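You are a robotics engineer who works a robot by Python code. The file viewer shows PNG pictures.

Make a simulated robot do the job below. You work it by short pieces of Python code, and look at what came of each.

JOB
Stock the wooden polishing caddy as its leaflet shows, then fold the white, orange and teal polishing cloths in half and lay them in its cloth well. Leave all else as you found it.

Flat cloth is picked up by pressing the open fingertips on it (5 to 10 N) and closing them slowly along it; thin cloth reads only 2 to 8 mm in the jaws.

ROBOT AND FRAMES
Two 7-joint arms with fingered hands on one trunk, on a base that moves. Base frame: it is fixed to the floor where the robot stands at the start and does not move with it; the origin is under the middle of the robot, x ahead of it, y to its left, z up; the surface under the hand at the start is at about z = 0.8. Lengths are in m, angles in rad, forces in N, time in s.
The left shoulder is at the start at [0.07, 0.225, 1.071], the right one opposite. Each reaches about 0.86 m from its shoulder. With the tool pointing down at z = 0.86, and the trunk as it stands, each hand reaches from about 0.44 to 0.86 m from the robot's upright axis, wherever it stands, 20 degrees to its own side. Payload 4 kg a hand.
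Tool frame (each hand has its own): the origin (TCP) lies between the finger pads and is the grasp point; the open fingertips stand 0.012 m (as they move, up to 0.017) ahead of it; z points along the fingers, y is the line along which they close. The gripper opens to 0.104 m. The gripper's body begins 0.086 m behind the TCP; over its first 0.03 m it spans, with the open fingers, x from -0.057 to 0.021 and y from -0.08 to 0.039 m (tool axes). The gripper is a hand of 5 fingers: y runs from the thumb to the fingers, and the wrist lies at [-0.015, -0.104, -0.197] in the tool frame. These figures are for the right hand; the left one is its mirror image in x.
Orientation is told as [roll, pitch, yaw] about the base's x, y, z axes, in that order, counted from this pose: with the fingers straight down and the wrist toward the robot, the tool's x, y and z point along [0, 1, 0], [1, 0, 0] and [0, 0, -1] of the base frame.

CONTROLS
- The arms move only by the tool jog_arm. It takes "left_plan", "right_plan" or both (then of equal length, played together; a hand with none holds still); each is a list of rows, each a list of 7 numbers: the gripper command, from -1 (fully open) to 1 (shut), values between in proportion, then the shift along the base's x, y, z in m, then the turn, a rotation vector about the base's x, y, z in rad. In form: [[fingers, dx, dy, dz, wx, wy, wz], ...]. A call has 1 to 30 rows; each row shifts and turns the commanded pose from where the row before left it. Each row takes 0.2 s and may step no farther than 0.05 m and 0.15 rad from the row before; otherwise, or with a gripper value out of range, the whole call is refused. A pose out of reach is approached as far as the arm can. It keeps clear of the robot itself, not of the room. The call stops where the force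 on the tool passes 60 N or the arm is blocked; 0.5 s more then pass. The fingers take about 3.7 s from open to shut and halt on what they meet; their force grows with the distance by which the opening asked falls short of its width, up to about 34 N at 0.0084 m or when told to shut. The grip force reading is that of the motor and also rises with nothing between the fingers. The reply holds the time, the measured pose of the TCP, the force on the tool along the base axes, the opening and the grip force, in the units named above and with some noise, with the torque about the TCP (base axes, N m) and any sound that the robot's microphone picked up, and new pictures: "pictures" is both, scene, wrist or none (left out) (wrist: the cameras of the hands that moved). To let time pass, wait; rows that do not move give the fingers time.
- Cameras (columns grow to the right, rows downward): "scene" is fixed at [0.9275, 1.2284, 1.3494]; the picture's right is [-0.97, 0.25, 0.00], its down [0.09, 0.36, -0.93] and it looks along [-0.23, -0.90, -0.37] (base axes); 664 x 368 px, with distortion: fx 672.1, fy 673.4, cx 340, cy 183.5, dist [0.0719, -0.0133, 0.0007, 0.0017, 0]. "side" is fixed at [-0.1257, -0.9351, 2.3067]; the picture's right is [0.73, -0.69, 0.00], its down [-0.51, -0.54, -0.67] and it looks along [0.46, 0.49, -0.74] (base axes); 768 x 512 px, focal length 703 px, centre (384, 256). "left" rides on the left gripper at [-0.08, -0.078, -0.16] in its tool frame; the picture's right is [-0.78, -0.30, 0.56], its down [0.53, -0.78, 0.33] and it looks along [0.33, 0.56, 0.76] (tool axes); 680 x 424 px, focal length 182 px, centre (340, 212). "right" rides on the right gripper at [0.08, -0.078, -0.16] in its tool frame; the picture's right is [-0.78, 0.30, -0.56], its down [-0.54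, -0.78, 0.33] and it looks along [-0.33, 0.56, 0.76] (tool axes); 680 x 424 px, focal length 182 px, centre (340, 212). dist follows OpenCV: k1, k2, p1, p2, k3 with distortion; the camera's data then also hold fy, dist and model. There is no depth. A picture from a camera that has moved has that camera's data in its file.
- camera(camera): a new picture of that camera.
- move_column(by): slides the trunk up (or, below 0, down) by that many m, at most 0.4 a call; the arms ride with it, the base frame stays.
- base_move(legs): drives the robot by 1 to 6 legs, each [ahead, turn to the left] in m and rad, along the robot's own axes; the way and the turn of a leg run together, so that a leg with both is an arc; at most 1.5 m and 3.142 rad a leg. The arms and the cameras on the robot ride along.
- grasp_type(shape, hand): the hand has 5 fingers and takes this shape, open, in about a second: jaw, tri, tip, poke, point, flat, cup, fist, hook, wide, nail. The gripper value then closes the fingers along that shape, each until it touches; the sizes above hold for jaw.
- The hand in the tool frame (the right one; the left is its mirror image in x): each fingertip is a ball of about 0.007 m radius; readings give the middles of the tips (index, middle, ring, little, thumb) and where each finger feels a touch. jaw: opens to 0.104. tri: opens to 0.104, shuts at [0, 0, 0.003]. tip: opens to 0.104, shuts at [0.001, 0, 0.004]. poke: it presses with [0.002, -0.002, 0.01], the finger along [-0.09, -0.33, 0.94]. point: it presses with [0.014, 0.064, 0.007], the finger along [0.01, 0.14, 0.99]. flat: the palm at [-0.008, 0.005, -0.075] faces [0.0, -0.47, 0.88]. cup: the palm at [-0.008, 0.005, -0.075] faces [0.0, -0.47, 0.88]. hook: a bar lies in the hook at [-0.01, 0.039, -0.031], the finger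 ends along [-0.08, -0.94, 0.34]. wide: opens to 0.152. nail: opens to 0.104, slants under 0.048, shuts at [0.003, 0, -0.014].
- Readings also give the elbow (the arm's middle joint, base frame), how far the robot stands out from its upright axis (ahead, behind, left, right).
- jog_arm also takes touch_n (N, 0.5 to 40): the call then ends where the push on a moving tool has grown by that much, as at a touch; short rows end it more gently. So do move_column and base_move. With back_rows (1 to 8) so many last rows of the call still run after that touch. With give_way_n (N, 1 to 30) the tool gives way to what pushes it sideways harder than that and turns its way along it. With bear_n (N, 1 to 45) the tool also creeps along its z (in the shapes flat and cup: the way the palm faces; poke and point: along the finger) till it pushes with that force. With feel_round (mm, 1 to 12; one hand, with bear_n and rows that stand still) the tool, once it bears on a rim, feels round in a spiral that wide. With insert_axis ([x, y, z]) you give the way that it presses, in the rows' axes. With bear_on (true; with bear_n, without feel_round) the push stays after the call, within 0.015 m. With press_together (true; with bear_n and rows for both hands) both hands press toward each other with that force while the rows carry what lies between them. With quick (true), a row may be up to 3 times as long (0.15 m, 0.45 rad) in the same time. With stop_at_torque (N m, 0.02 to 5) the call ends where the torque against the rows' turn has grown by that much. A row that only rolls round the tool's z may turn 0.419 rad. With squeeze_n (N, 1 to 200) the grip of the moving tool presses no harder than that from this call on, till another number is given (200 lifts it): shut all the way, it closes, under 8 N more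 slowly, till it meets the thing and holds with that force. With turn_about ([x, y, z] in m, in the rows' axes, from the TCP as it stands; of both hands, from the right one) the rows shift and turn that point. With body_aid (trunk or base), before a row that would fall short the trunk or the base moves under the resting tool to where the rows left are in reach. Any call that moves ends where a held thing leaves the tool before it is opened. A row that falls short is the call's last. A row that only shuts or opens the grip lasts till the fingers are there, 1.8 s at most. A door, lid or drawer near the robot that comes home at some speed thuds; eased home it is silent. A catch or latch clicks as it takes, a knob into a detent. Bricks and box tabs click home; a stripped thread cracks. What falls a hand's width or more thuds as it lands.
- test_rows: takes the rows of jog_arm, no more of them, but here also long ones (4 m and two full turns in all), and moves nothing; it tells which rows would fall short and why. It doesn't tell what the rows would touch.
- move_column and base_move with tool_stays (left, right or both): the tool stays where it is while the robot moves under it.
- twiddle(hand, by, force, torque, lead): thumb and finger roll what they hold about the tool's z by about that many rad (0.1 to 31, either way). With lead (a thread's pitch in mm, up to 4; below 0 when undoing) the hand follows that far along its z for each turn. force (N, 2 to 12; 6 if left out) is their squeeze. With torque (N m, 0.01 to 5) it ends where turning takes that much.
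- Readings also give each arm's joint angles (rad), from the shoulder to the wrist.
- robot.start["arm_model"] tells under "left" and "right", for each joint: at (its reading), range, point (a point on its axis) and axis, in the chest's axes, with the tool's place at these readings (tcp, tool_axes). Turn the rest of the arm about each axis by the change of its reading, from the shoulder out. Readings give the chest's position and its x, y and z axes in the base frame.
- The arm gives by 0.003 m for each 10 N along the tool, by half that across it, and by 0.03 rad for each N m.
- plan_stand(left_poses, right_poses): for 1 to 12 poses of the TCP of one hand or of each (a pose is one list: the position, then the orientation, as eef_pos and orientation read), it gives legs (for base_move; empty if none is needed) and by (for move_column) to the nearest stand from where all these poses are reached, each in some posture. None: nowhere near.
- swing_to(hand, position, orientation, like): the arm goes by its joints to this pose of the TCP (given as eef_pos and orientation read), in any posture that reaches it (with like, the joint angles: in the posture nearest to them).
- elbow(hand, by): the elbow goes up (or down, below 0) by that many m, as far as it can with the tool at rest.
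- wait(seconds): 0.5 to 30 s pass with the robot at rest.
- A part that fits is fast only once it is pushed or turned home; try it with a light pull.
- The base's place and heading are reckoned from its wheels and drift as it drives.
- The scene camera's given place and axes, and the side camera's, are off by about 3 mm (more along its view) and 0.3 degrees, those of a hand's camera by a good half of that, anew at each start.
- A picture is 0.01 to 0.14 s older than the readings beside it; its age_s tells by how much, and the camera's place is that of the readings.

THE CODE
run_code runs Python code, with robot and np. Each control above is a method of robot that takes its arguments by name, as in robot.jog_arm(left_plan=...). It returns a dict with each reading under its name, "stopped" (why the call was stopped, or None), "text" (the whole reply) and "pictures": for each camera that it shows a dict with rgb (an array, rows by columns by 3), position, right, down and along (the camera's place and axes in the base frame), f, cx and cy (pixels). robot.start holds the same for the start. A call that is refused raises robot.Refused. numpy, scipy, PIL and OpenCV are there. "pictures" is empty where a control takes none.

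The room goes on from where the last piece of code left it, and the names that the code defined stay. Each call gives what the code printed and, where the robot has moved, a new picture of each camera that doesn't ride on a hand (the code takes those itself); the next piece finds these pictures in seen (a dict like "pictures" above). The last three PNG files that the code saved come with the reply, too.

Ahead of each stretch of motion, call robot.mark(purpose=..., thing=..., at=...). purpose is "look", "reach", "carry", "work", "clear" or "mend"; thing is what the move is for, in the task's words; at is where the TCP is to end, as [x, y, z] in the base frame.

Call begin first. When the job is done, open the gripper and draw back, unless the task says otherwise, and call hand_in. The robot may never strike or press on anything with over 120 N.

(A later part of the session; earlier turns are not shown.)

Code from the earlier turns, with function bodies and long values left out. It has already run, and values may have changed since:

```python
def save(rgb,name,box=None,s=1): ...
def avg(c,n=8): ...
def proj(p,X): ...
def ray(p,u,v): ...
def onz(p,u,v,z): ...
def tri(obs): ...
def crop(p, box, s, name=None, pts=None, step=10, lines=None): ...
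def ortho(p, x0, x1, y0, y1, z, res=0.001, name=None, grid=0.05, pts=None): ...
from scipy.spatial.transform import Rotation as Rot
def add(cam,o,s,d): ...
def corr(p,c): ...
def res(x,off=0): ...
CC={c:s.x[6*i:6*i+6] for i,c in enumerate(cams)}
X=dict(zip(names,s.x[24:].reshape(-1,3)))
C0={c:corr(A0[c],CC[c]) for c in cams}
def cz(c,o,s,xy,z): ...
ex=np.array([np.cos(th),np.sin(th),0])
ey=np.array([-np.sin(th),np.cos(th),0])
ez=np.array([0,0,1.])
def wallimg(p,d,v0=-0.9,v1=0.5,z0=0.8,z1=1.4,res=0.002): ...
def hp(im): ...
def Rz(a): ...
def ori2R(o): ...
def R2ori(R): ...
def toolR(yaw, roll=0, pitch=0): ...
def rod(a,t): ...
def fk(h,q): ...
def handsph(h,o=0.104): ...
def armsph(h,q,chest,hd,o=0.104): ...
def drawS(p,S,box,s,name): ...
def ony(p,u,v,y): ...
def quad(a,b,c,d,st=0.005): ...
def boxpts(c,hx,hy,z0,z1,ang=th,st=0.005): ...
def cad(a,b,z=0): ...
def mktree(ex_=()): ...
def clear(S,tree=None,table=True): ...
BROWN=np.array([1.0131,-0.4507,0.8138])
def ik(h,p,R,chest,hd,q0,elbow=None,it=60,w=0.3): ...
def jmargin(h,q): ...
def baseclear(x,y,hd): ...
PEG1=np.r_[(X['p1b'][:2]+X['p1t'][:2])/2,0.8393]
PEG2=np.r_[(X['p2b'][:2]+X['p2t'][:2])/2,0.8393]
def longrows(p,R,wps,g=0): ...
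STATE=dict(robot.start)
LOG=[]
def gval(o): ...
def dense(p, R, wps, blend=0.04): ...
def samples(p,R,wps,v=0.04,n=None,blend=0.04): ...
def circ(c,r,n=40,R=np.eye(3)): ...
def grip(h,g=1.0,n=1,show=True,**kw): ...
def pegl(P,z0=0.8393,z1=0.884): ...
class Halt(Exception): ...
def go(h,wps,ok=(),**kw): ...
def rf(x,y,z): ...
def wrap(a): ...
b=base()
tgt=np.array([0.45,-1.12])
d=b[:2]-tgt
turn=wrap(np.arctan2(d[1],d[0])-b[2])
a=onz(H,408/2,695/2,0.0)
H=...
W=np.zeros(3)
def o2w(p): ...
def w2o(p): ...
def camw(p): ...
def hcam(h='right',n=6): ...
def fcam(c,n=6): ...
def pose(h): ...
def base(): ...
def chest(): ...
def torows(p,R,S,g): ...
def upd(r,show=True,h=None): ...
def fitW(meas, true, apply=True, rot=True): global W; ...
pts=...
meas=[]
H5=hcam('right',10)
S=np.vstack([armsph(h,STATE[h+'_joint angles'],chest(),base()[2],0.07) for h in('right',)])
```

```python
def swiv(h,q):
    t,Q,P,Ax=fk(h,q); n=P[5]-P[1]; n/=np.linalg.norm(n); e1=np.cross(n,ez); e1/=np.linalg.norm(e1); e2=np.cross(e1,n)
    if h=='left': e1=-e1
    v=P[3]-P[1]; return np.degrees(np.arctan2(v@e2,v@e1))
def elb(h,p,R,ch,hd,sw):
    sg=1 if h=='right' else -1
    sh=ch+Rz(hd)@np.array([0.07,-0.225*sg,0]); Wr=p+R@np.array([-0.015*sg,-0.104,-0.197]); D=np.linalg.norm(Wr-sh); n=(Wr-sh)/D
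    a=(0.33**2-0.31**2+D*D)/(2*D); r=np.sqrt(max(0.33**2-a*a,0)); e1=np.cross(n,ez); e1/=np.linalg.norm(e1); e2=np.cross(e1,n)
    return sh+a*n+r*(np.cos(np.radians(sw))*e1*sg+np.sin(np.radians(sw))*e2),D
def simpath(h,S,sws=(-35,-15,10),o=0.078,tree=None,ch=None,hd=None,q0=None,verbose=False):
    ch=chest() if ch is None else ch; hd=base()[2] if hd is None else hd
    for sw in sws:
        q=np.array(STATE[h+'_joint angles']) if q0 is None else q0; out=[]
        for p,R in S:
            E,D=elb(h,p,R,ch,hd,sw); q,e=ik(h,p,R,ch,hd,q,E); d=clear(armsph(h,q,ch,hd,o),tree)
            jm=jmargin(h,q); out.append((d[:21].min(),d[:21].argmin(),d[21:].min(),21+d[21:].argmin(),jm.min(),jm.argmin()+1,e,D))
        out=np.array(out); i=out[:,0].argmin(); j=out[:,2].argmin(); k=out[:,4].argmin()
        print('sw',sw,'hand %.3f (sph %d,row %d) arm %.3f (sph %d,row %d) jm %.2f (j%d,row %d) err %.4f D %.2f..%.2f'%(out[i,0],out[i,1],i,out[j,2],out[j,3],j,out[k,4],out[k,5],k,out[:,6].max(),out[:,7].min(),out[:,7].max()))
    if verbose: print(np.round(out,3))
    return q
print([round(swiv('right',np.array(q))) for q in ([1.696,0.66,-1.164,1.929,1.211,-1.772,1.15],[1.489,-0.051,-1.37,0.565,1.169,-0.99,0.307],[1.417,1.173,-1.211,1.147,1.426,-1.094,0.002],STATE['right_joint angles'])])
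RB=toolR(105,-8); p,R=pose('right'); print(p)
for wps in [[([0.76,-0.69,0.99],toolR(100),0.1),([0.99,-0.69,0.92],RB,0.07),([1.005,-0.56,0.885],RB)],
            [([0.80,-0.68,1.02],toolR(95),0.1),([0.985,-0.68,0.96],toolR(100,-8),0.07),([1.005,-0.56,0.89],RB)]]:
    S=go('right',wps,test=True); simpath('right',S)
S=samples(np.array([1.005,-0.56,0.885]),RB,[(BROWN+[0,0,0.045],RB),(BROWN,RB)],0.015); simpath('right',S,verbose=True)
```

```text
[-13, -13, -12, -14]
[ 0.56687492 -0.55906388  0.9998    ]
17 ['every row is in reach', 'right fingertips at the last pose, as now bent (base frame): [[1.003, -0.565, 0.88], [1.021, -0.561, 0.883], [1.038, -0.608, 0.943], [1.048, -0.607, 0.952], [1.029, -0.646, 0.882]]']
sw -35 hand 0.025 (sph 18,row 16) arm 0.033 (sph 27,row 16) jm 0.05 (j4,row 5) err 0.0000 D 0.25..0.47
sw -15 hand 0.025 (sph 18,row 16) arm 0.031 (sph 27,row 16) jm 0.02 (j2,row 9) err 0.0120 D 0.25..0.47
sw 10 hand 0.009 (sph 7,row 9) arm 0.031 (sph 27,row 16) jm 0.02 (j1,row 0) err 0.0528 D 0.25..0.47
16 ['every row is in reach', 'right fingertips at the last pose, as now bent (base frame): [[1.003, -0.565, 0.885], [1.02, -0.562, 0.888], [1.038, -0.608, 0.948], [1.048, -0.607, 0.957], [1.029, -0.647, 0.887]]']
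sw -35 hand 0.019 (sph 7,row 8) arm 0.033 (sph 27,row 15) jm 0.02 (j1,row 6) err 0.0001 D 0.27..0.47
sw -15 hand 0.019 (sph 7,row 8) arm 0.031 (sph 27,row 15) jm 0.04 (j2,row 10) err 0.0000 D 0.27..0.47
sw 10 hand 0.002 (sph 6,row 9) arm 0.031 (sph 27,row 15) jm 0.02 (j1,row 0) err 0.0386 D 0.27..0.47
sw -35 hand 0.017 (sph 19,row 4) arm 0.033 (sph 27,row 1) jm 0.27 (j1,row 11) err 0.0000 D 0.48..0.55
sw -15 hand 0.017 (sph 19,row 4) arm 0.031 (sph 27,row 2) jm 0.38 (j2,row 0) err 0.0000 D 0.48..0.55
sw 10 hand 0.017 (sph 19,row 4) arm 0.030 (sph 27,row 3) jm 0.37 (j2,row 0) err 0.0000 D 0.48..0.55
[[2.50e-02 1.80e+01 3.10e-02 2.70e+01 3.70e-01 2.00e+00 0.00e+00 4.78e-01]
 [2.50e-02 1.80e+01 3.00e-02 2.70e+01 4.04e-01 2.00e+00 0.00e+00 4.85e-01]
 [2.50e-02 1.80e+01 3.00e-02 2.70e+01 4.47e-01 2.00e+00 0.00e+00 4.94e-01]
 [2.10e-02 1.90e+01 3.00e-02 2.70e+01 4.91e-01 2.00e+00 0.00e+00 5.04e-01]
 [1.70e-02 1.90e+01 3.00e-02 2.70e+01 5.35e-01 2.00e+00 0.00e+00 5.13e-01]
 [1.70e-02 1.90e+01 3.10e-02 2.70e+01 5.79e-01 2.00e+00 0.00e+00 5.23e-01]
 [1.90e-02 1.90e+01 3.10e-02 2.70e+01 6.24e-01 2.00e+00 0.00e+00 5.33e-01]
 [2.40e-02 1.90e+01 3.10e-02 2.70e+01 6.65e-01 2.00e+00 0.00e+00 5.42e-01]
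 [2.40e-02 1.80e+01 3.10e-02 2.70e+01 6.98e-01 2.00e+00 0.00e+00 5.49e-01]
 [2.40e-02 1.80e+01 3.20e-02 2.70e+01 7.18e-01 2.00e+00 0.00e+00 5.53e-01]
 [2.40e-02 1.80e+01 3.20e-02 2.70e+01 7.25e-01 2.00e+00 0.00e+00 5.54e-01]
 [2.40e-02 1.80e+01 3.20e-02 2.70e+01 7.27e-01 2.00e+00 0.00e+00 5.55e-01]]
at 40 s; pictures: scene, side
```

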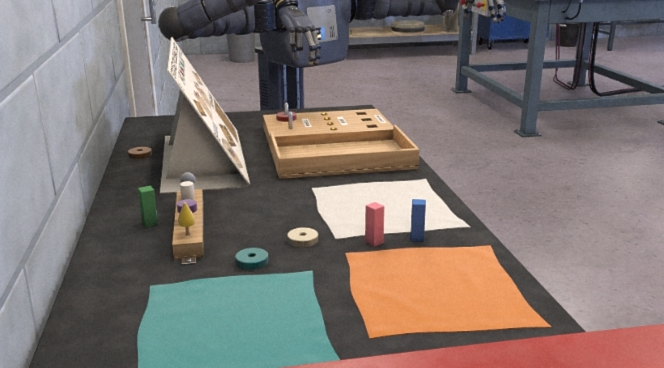

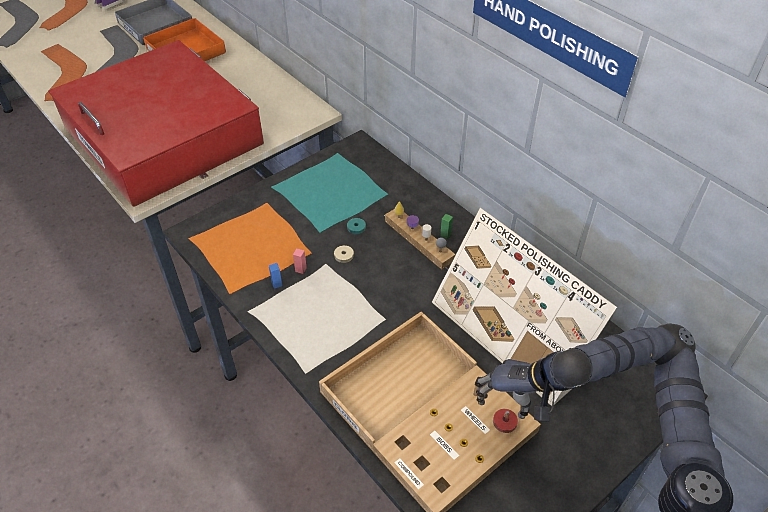

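```python
def simlevel(h,S,o=0.078,tree=None,ch=None,hd=None,q0=None,verbose=False):
    # minimal-joint-motion guess of the posture
    ch=chest() if ch is None else ch; hd=base()[2] if hd is None else hd
    q=np.array(STATE[h+'_joint angles']) if q0 is None else q0; out=[]
    for p,R in S:
        c=[(abs(elb(h,p,R,ch,hd,s)[0][2]-(ch[2]-0.02))+0.0005*abs(s+13),s) for s in range(-60,40,2)]
        E,D=elb(h,p,R,ch,hd,min(c)[1]); q,e=ik(h,p,R,ch,hd,q,E); d=clear(armsph(h,q,ch,hd,o),tree)
        jm=jmargin(h,q); out.append((d[:21].min(),d[:21].argmin(),d[21:].min(),21+d[21:].argmin(),jm.min(),jm.argmin()+1,e,D))
    out=np.array(out); i=out[:,0].argmin(); j=out[:,2].argmin(); k=out[:,4].argmin()
    print('level hand %.3f (sph %d,row %d) arm %.3f (sph %d,row %d) jm %.2f (j%d,row %d) err %.4f D %.2f..%.2f'%(out[i,0],out[i,1],i,out[j,2],out[j,3],j,out[k,4],out[k,5],k,out[:,6].max(),out[:,7].min(),out[:,7].max()))
    if verbose: print(np.round(out,3))
    return q
np.set_printoptions(suppress=True,linewidth=160)
RB=toolR(106,-8)
wpsA=[([0.80,-0.58,1.12],toolR(100),0.1),([0.99,-0.58,1.12],toolR(100,-8),0.06),([1.005,-0.56,0.92],RB)]
S=go('right',wpsA,test=True); simlevel('right',S,verbose=True); simpath('right',S,sws=(-45,-25))
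S=samples(np.array([1.005,-0.56,0.92]),RB,[([1.014,-0.50,0.85],RB),(BROWN+[0,0,0.02],RB),(BROWN,RB)],0.015); simlevel('right',S,verbose=True)
```

```text
18 ['every row is in reach', 'right fingertips at the last pose, as now bent (base frame): [[1.002, -0.565, 0.915], [1.02, -0.562, 0.918], [1.038, -0.608, 0.978], [1.048, -0.607, 0.987], [1.03, -0.646, 0.917]]']
level hand 0.023 (sph 18,row 17) arm 0.029 (sph 27,row 17) jm 0.02 (j1,row 2) err 0.0001 D 0.32..0.49
[[ 0.119  1.     0.088 21.     0.278  4.     0.     0.317]
 [ 0.125  1.     0.104 21.     0.291  4.     0.     0.32 ]
 [ 0.141  0.     0.111 21.     0.02   1.     0.     0.329]
 [ 0.161  0.     0.109 21.     0.02   1.     0.     0.34 ]
 [ 0.156  3.     0.101 21.     0.181  6.     0.     0.356]
 [ 0.134  3.     0.095 21.     0.137  6.     0.     0.374]
 [ 0.108  3.     0.09  21.     0.094  6.     0.     0.393]
 [ 0.083  2.     0.087 21.     0.054  6.     0.     0.413]
 [ 0.058  2.     0.082 21.     0.047  6.     0.     0.434]
 [ 0.046  1.     0.079 21.     0.044  6.     0.     0.454]
 [ 0.043  0.     0.077 21.     0.048  6.     0.     0.474]
 [ 0.05   0.     0.067 27.     0.088  6.     0.     0.491]
 [ 0.044 18.     0.048 27.     0.257  6.     0.     0.493]
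 [ 0.038 18.     0.042 27.     0.425  6.     0.     0.486]
 [ 0.033 18.     0.038 27.     0.452  2.     0.     0.48 ]
 [ 0.029 18.     0.033 27.     0.406  2.     0.     0.477]
 [ 0.025 18.     0.03  27.     0.389  2.     0.     0.478]
 [ 0.023 18.     0.029 27.     0.384  2.     0.     0.479]]
sw -45 hand 0.023 (sph 18,row 17) arm 0.033 (sph 27,row 17) jm 0.02 (j6,row 0) err 0.0003 D 0.32..0.49
sw -25 hand 0.023 (sph 18,row 17) arm 0.030 (sph 27,row 17) jm 0.02 (j1,row 2) err 0.0000 D 0.32..0.49
level hand 0.019 (sph 18,row 6) arm 0.026 (sph 27,row 6) jm 0.39 (j2,row 0) err 0.0000 D 0.48..0.56
[[ 0.023 18.     0.029 27.     0.392  2.     0.     0.48 ]
 [ 0.022 18.     0.028 27.     0.408  2.     0.     0.485]
 [ 0.022 18.     0.027 27.     0.431  2.     0.     0.491]
 [ 0.021 18.     0.027 27.     0.455  2.     0.     0.497]
 [ 0.02  18.     0.026 27.     0.48   2.     0.     0.504]
 [ 0.019 18.     0.026 27.     0.508  2.     0.     0.51 ]
 [ 0.019 18.     0.026 27.     0.538  2.     0.     0.518]
 [ 0.019 18.     0.026 27.     0.576  2.     0.     0.527]
 [ 0.02  18.     0.027 27.     0.616  2.     0.     0.535]
 [ 0.021 18.     0.028 27.     0.661  2.     0.     0.544]
 [ 0.022 18.     0.03  27.     0.693  2.     0.     0.552]
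 [ 0.022 18.     0.03  27.     0.689  3.     0.     0.556]
 [ 0.022 18.     0.03  27.     0.689  3.     0.     0.556]]
at 40 s; pictures: scene, side
```

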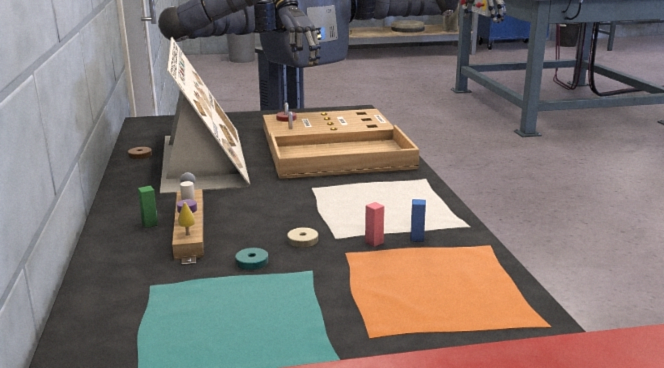

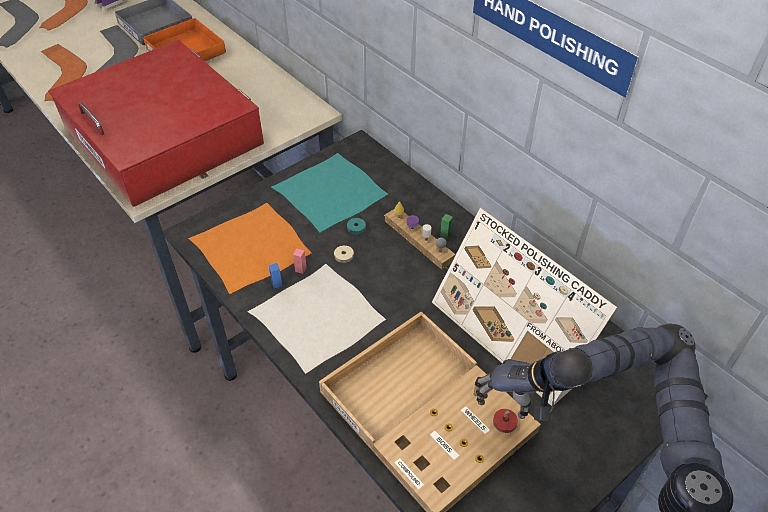

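```python
RB=toolR(105,-8)
wpsA=[([0.80,-0.57,1.115],toolR(102,0,-12),0.1),([0.985,-0.575,1.115],toolR(101,-8,-12),0.06),([1.0,-0.555,0.93],RB)]
S=go('right',wpsA,test=True,v=0.035); simlevel('right',S); simpath('right',S,sws=(-45,-25))
robot.mark(purpose='reach',thing='brown wheel',at=[float(a) for a in w2o(BROWN)])
r=go('right',wpsA,v=0.035,g=gval(0.076))
print(STATE['right_joint angles'],o2w(STATE['right_elbow']))
H6=hcam('right',8)
L=[circ(BROWN,0.028),circ(BROWN,0.0065),[[0.944,-0.517,0.8],[0.884,-0.517,1.015]],[[0.9555,-0.259,0.8],[0.895,-0.259,1.015]],[[0.7613,-0.5874,0.8],[0.9116,-0.5945,1.066]],[1.11*ex+v*ey+0.8*ez for v in(-0.6,0.5)]]
crop(H6,(0,0,680,424),2.3,'a.png',lines=L,step=50)
crop(fcam('scene'),(100,0,260,180),7,'b.png')
```

```text
19 ['every row is in reach', 'right fingertips at the last pose, as now bent (base frame): [[0.998, -0.56, 0.925], [1.016, -0.556, 0.928], [1.033, -0.603, 0.988], [1.043, -0.602, 0.997], [1.024, -0.641, 0.927]]']
level hand 0.030 (sph 18,row 18) arm 0.035 (sph 27,row 18) jm 0.02 (j1,row 2) err 0.0000 D 0.31..0.48
sw -45 hand 0.030 (sph 18,row 18) arm 0.039 (sph 27,row 18) jm 0.02 (j6,row 0) err 0.0002 D 0.31..0.48
sw -25 hand 0.030 (sph 18,row 18) arm 0.036 (sph 27,row 18) jm 0.02 (j1,row 2) err 0.0000 D 0.31..0.48
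right pos [ 0.9999 -0.555   0.9302] ori [ -7.8  -0.2 105.1] F [-0.5, -0.6, 0.0] open 0.077 grip 0.0
t 43.8 stopped: None []
[1.798, 2.159, -1.452, 1.588, 1.573, -1.23, -0.422] [ 0.96382084 -0.95169754  1.036     ]
at 44 s; pictures: scene, side, a.png, b.png
```

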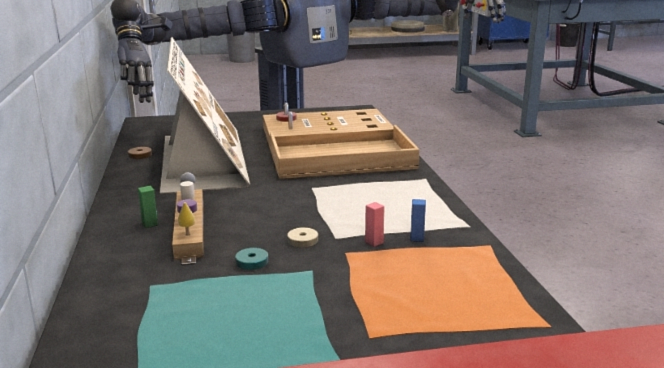

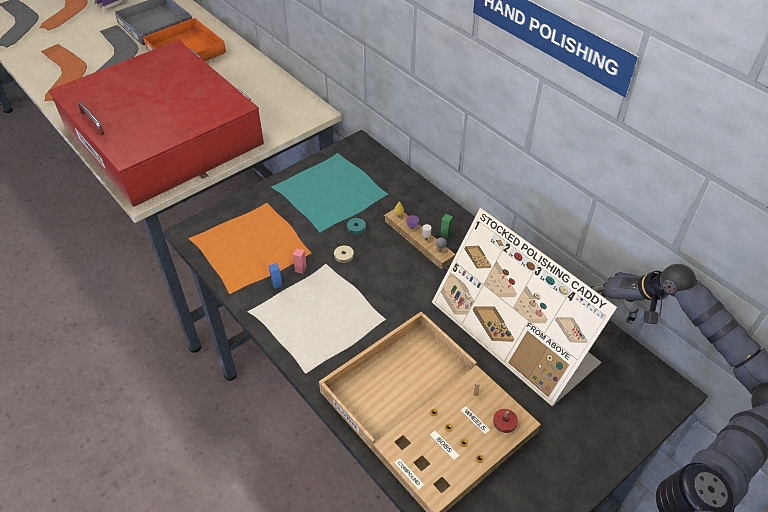

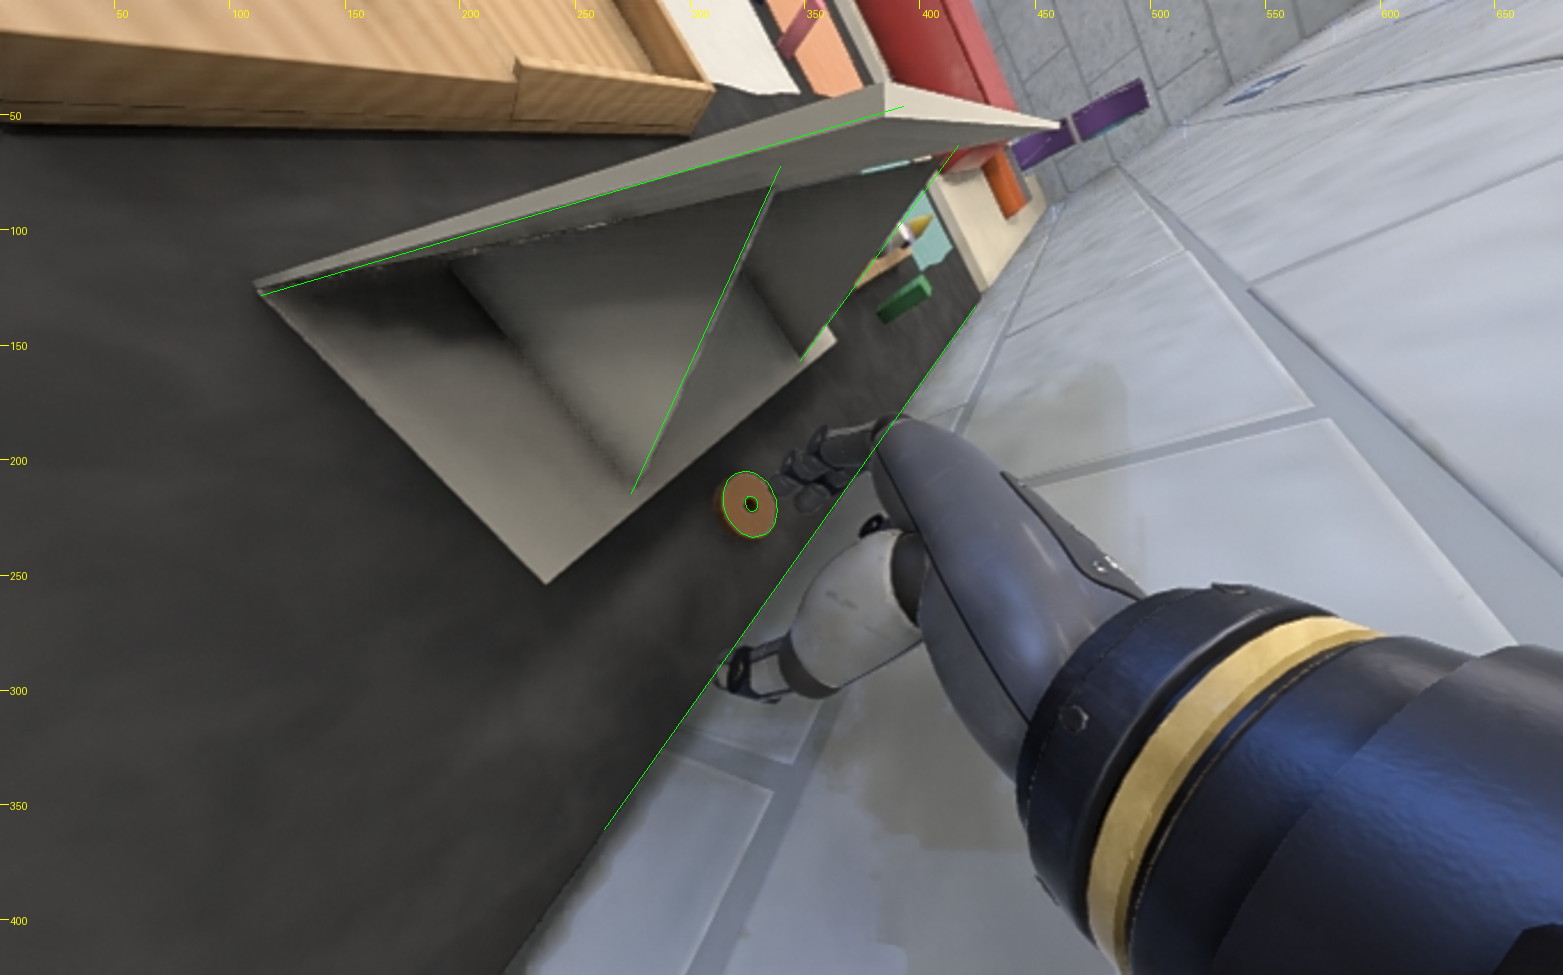

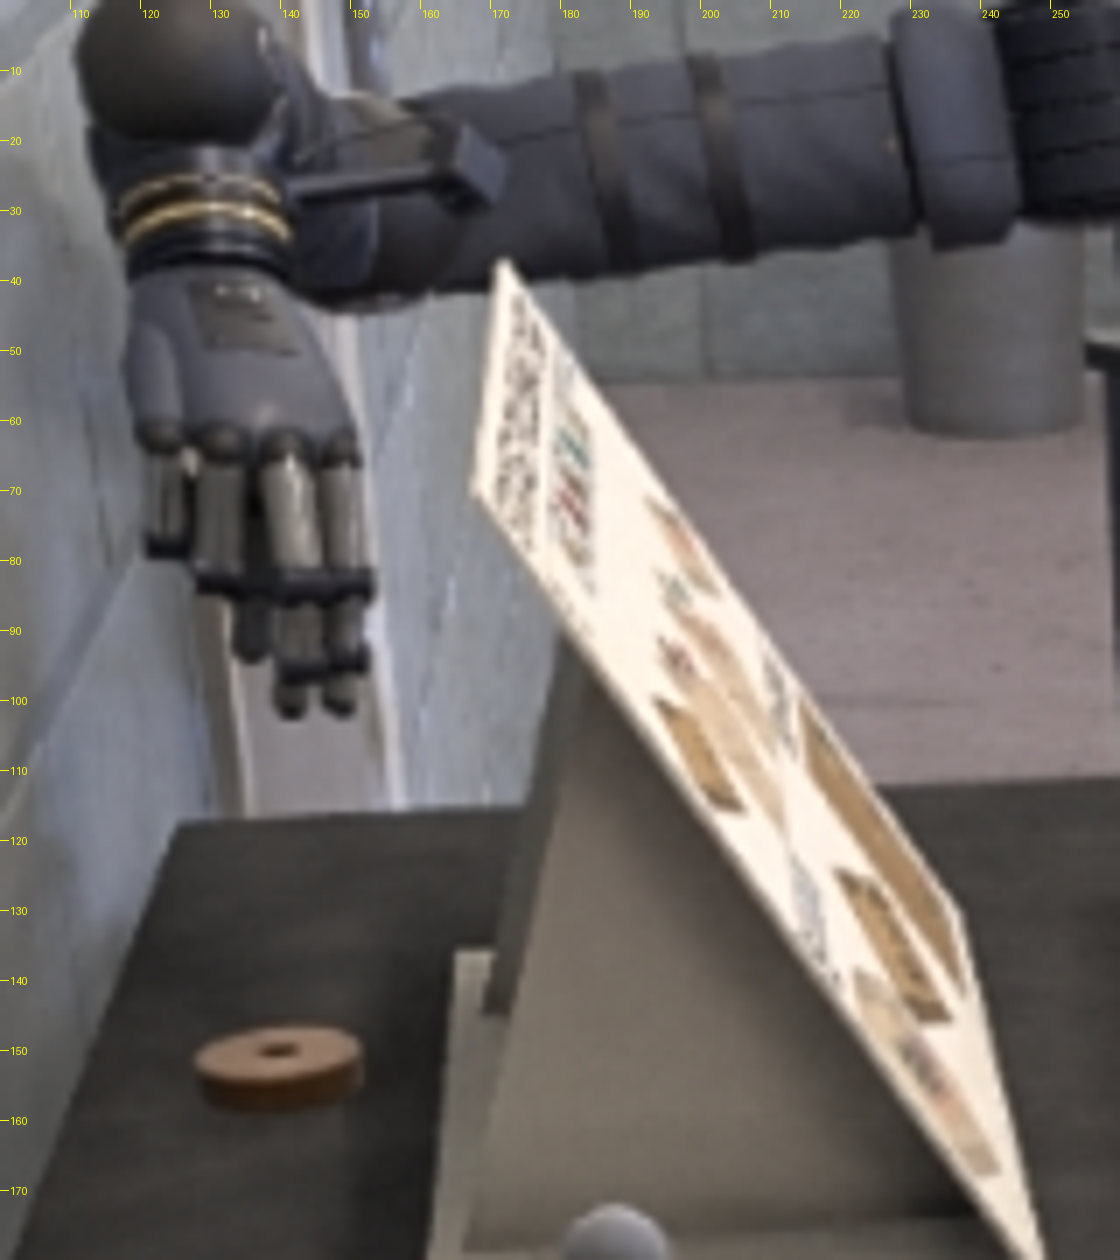

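```python
wps=[([1.007,-0.535,0.86],RB,0.03),(np.r_[BROWN[:2],0.845],RB,0.012),(np.r_[BROWN[:2],0.826],RB)]
S=go('right',wps,test=True,v=0.018); simlevel('right',S)
r=go('right',wps,v=0.018)
H7=hcam('right',6)
crop(H7,(240,160,420,340),6,'a.png',lines=[circ(BROWN,0.028),circ(BROWN,0.0065)])
crop(fcam('scene'),(100,30,230,180),8,'b.png')
```

```text
11 ['every row is in reach', 'right fingertips at the last pose, as now bent (base frame): [[1.017, -0.453, 0.821], [1.034, -0.45, 0.823], [1.052, -0.499, 0.884], [1.062, -0.498, 0.892], [1.044, -0.541, 0.823]]']
level hand 0.024 (sph 18,row 10) arm 0.030 (sph 27,row 5) jm 0.40 (j2,row 0) err 0.0000 D 0.48..0.55
right pos [ 1.0121 -0.4506  0.8254] ori [ -8.2   0.1 105. ] F [-0.3, -0.2, 0.3] open 0.077 grip 0.0
t 46.4 stopped: None []
at 46 s; pictures: scene, side, a.png, b.png
```

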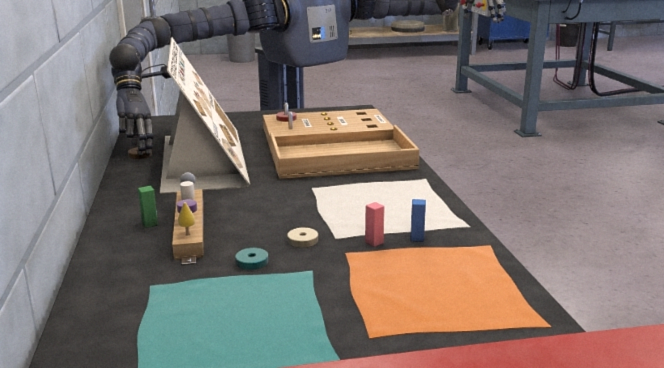

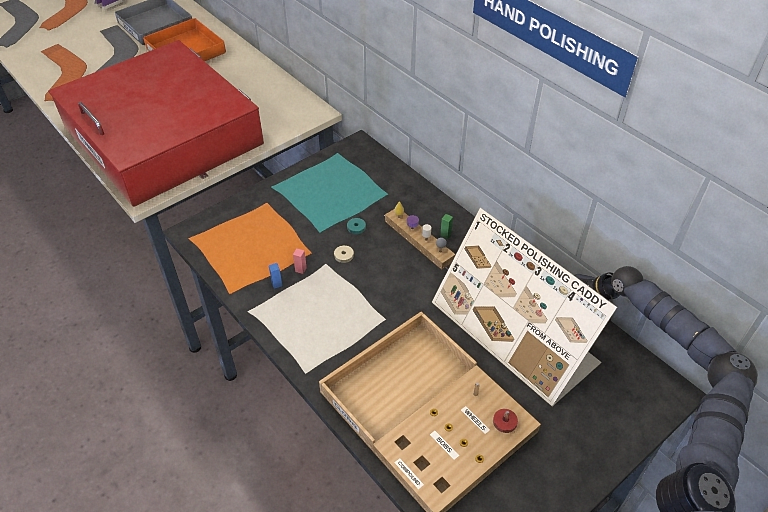

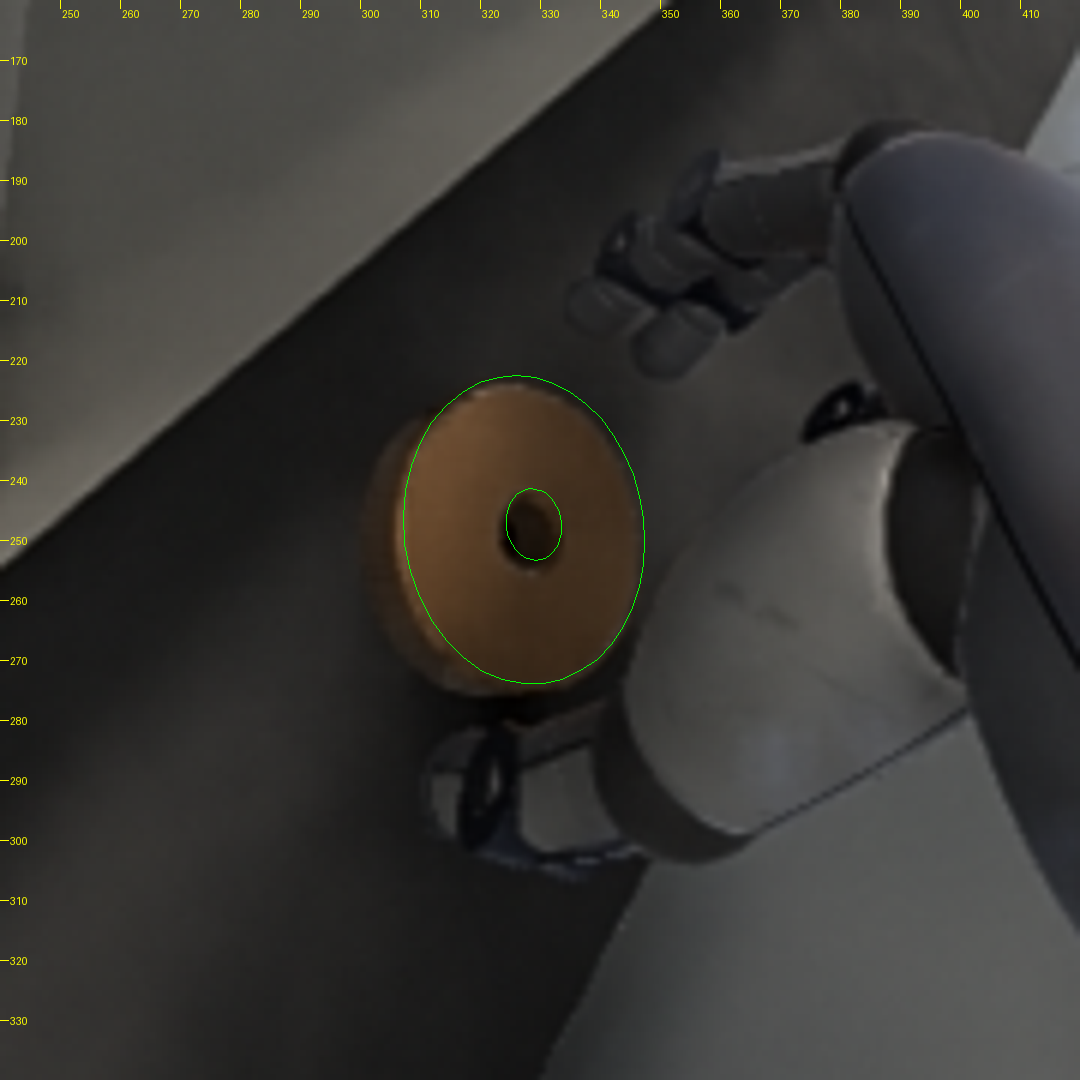

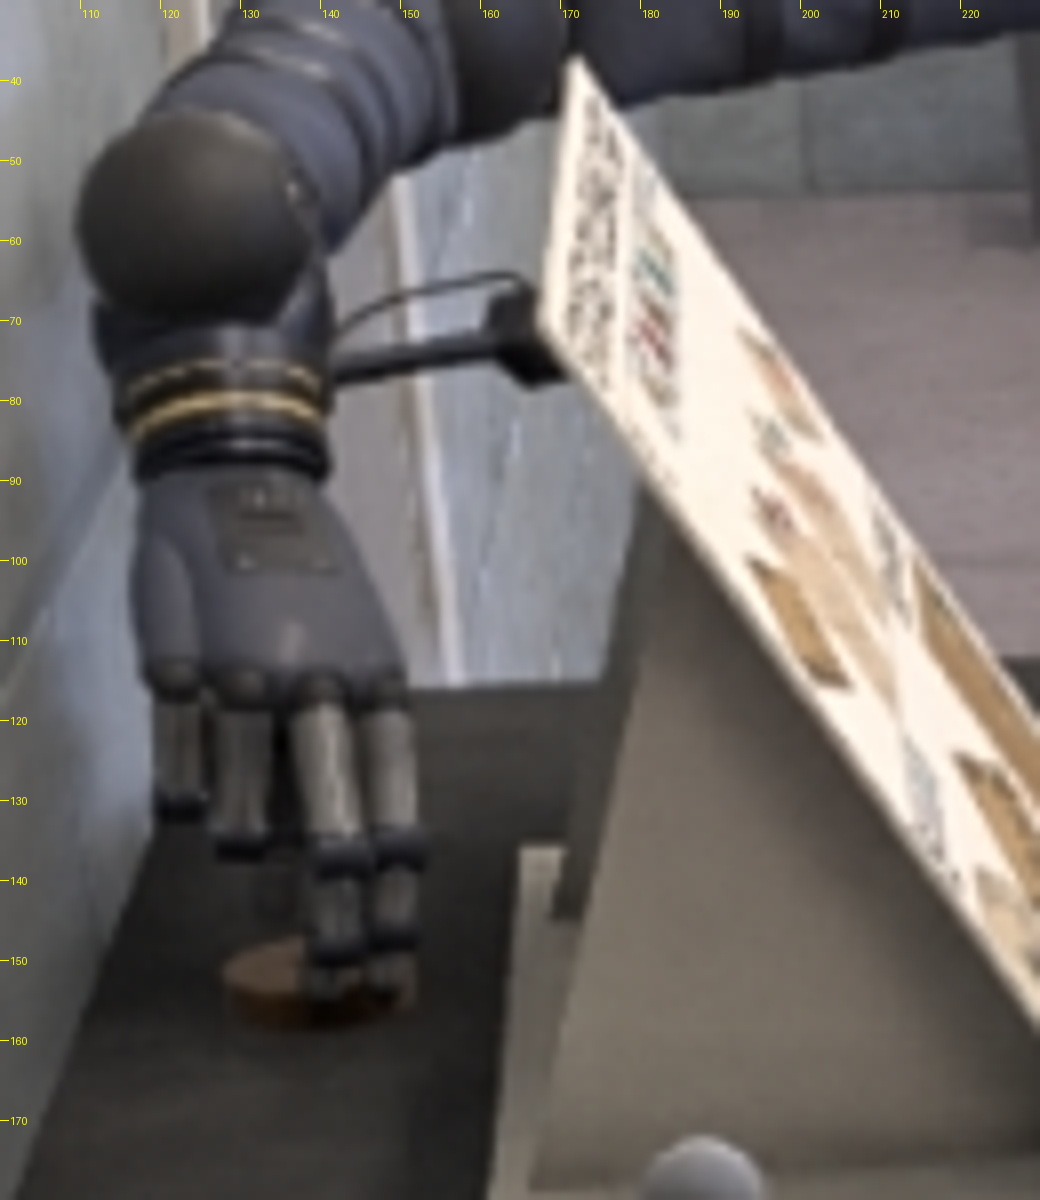

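```python
B2=onz(H7,240+528/6,160+535/6,0.8138); print(B2)
r=go('right',[(np.r_[B2[:2]+[-0.0003,0],0.8131],RB)],v=0.004,touch_n=6,ok=('touch','push'))
r=grip('right',1.0,2,squeeze_n=12)
H8=hcam('right',6)
crop(H8,(240,160,420,340),6,'a.png',lines=[circ(B2,0.028),circ(B2,0.0065)])
```

```text
[ 1.01327022 -0.45326633  0.8138    ]
right pos [ 1.0136 -0.4531  0.8134] ori [ -8.2   0.  105.1] F [-0.8, 0.3, -0.3] open 0.077 grip 0.1
t 47.9 stopped: None []
right pos [ 1.0137 -0.4531  0.8136] ori [ -8.3  -0.  105. ] F [-0.7, 0.4, -0.1] open 0.0464 grip 12.5
t 50.0 stopped: None []
{'right_fingertips': [[0.0091, 0.0303, 0.004], [-0.0094, 0.0292, 0.0043], [-0.0243, -0.008, -0.0615], [-0.0365, -0.0077, -0.0663], [-0.0002, -0.0334, 0.0029]], 'right_touch': [[0.0077, 0.0261, 0.0034], [-0.0086, 0.0235, 0.0041], None, None, [0.0019, -0.029, 0.0024]]}
at 50 s; pictures: scene, side, a.png
```

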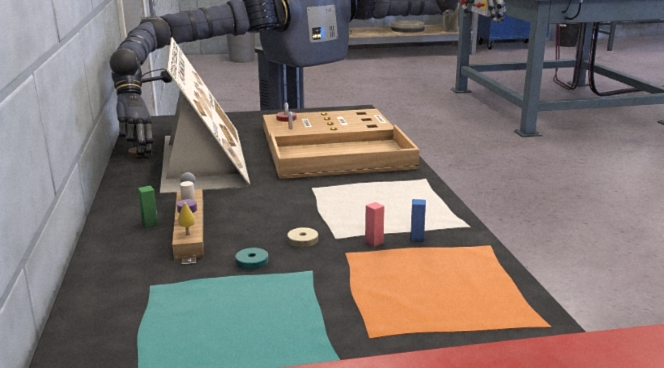

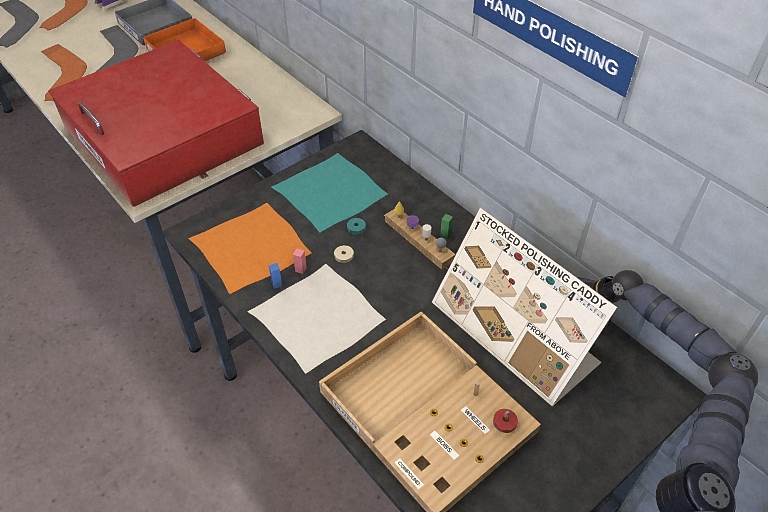

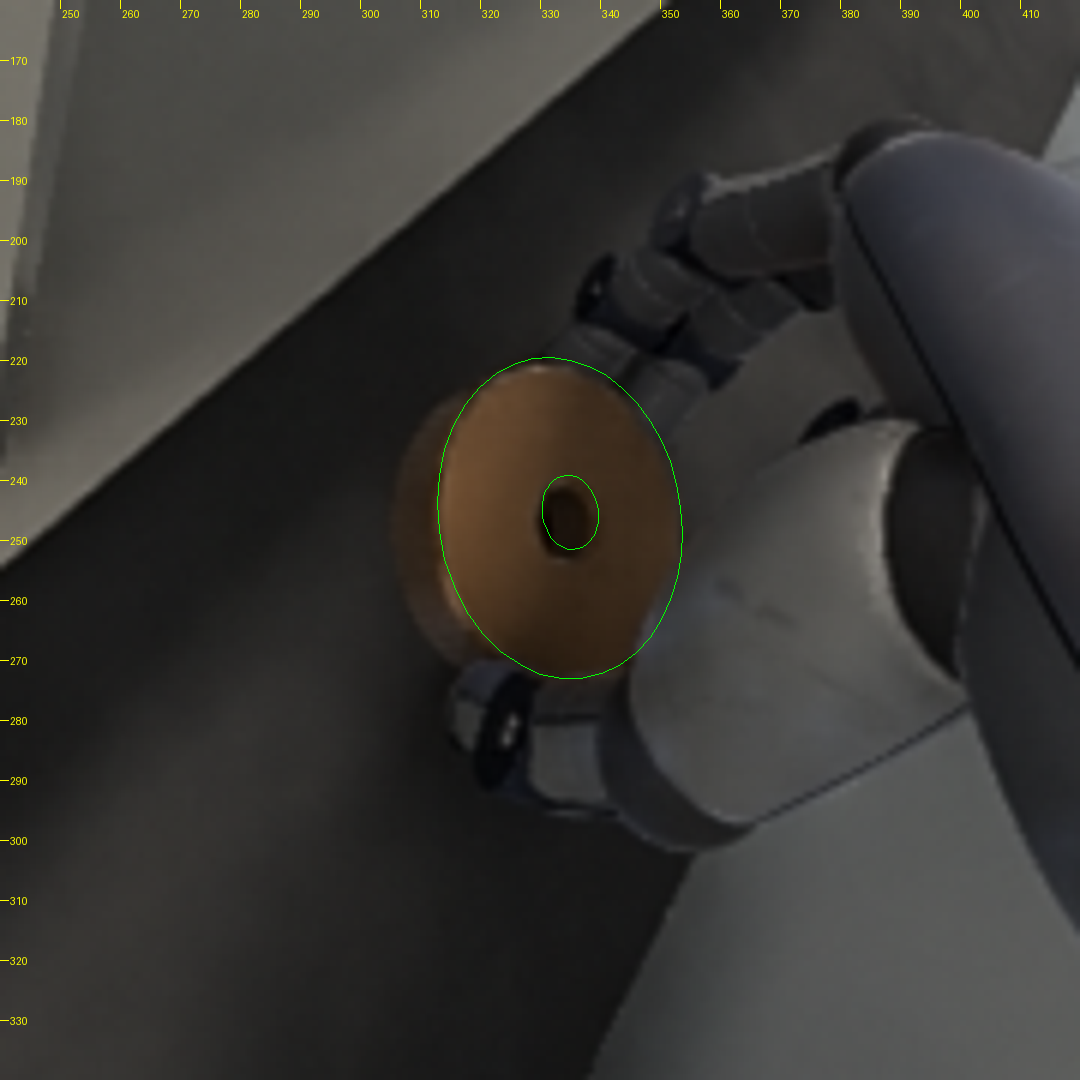

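```python
p,R=pose('right'); RP=toolR(112,-8.2)
robot.mark(purpose='carry',thing='brown wheel',at=[float(a) for a in w2o(np.r_[PEG1[:2],0.854])])
wps1=[(np.r_[p[:2],0.84],RB,0.012),([1.007,-0.54,0.86],RB,0.03),([0.998,-0.562,0.94],RB,0.03),([0.985,-0.575,1.12],toolR(101,-8,-12),0.06),([0.80,-0.56,1.12],toolR(104,-8,-12),0.08),(np.r_[PEG1[:2],0.97],RP,0.04),(np.r_[PEG1[:2],0.909],RP)]
S=go('right',wps1,test=True,v=0.03); simlevel('right',S,o=0.056)
r=go('right',wps1,v=0.03)
print(STATE['right_joint angles'],STATE['right_touch'])
H9=hcam(); p,R=pose('right')
crop(H9,(170,100,420,374),5,'a.png',lines=[circ(p,0.028),circ(p,0.0065)]+pegl(PEG1)+pegl(PEG2)+[circ(X[k],0.009) for k in('b1','b2','b3','b4')])
ortho(H9,0.33,0.75,-0.65,-0.15,0.8393,0.0004,'c.png',pts=[X[k] for k in('b1','b2','b3','b4','s1','s2','s3','cFR','lW','lB','lC')])
crop(fcam('scene'),(250,70,330,150),12,'b.png',lines=[circ(p,0.028),circ(p,0.0065)])
```

```text
30 ['every row is in reach', 'right fingertips at the last pose, as now bent (base frame): [[0.635, -0.447, 0.904], [0.652, -0.442, 0.906], [0.669, -0.475, 0.974], [0.68, -0.472, 0.98], [0.664, -0.505, 0.906]]']
level hand 0.023 (sph 18,row 1) arm 0.030 (sph 27,row 3) jm 0.02 (j1,row 24) err 0.0001 D 0.37..0.55
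right pos [ 0.6303 -0.4492  0.9084] ori [ -7.9  -0.1 111.8] F [-1.1, -0.5, 0.7] open 0.0462 grip 11.8
t 56.4 stopped: None []
[1.265, 1.466, -1.133, 1.95, 1.126, -1.232, 0.586] [[0.0078, 0.0252, 0.0039], [-0.0079, 0.0247, 0.0038], None, None, [0.0008, -0.029, 0.0031]]
at 56 s; pictures: scene, side, a.png, c.png, b.png
```

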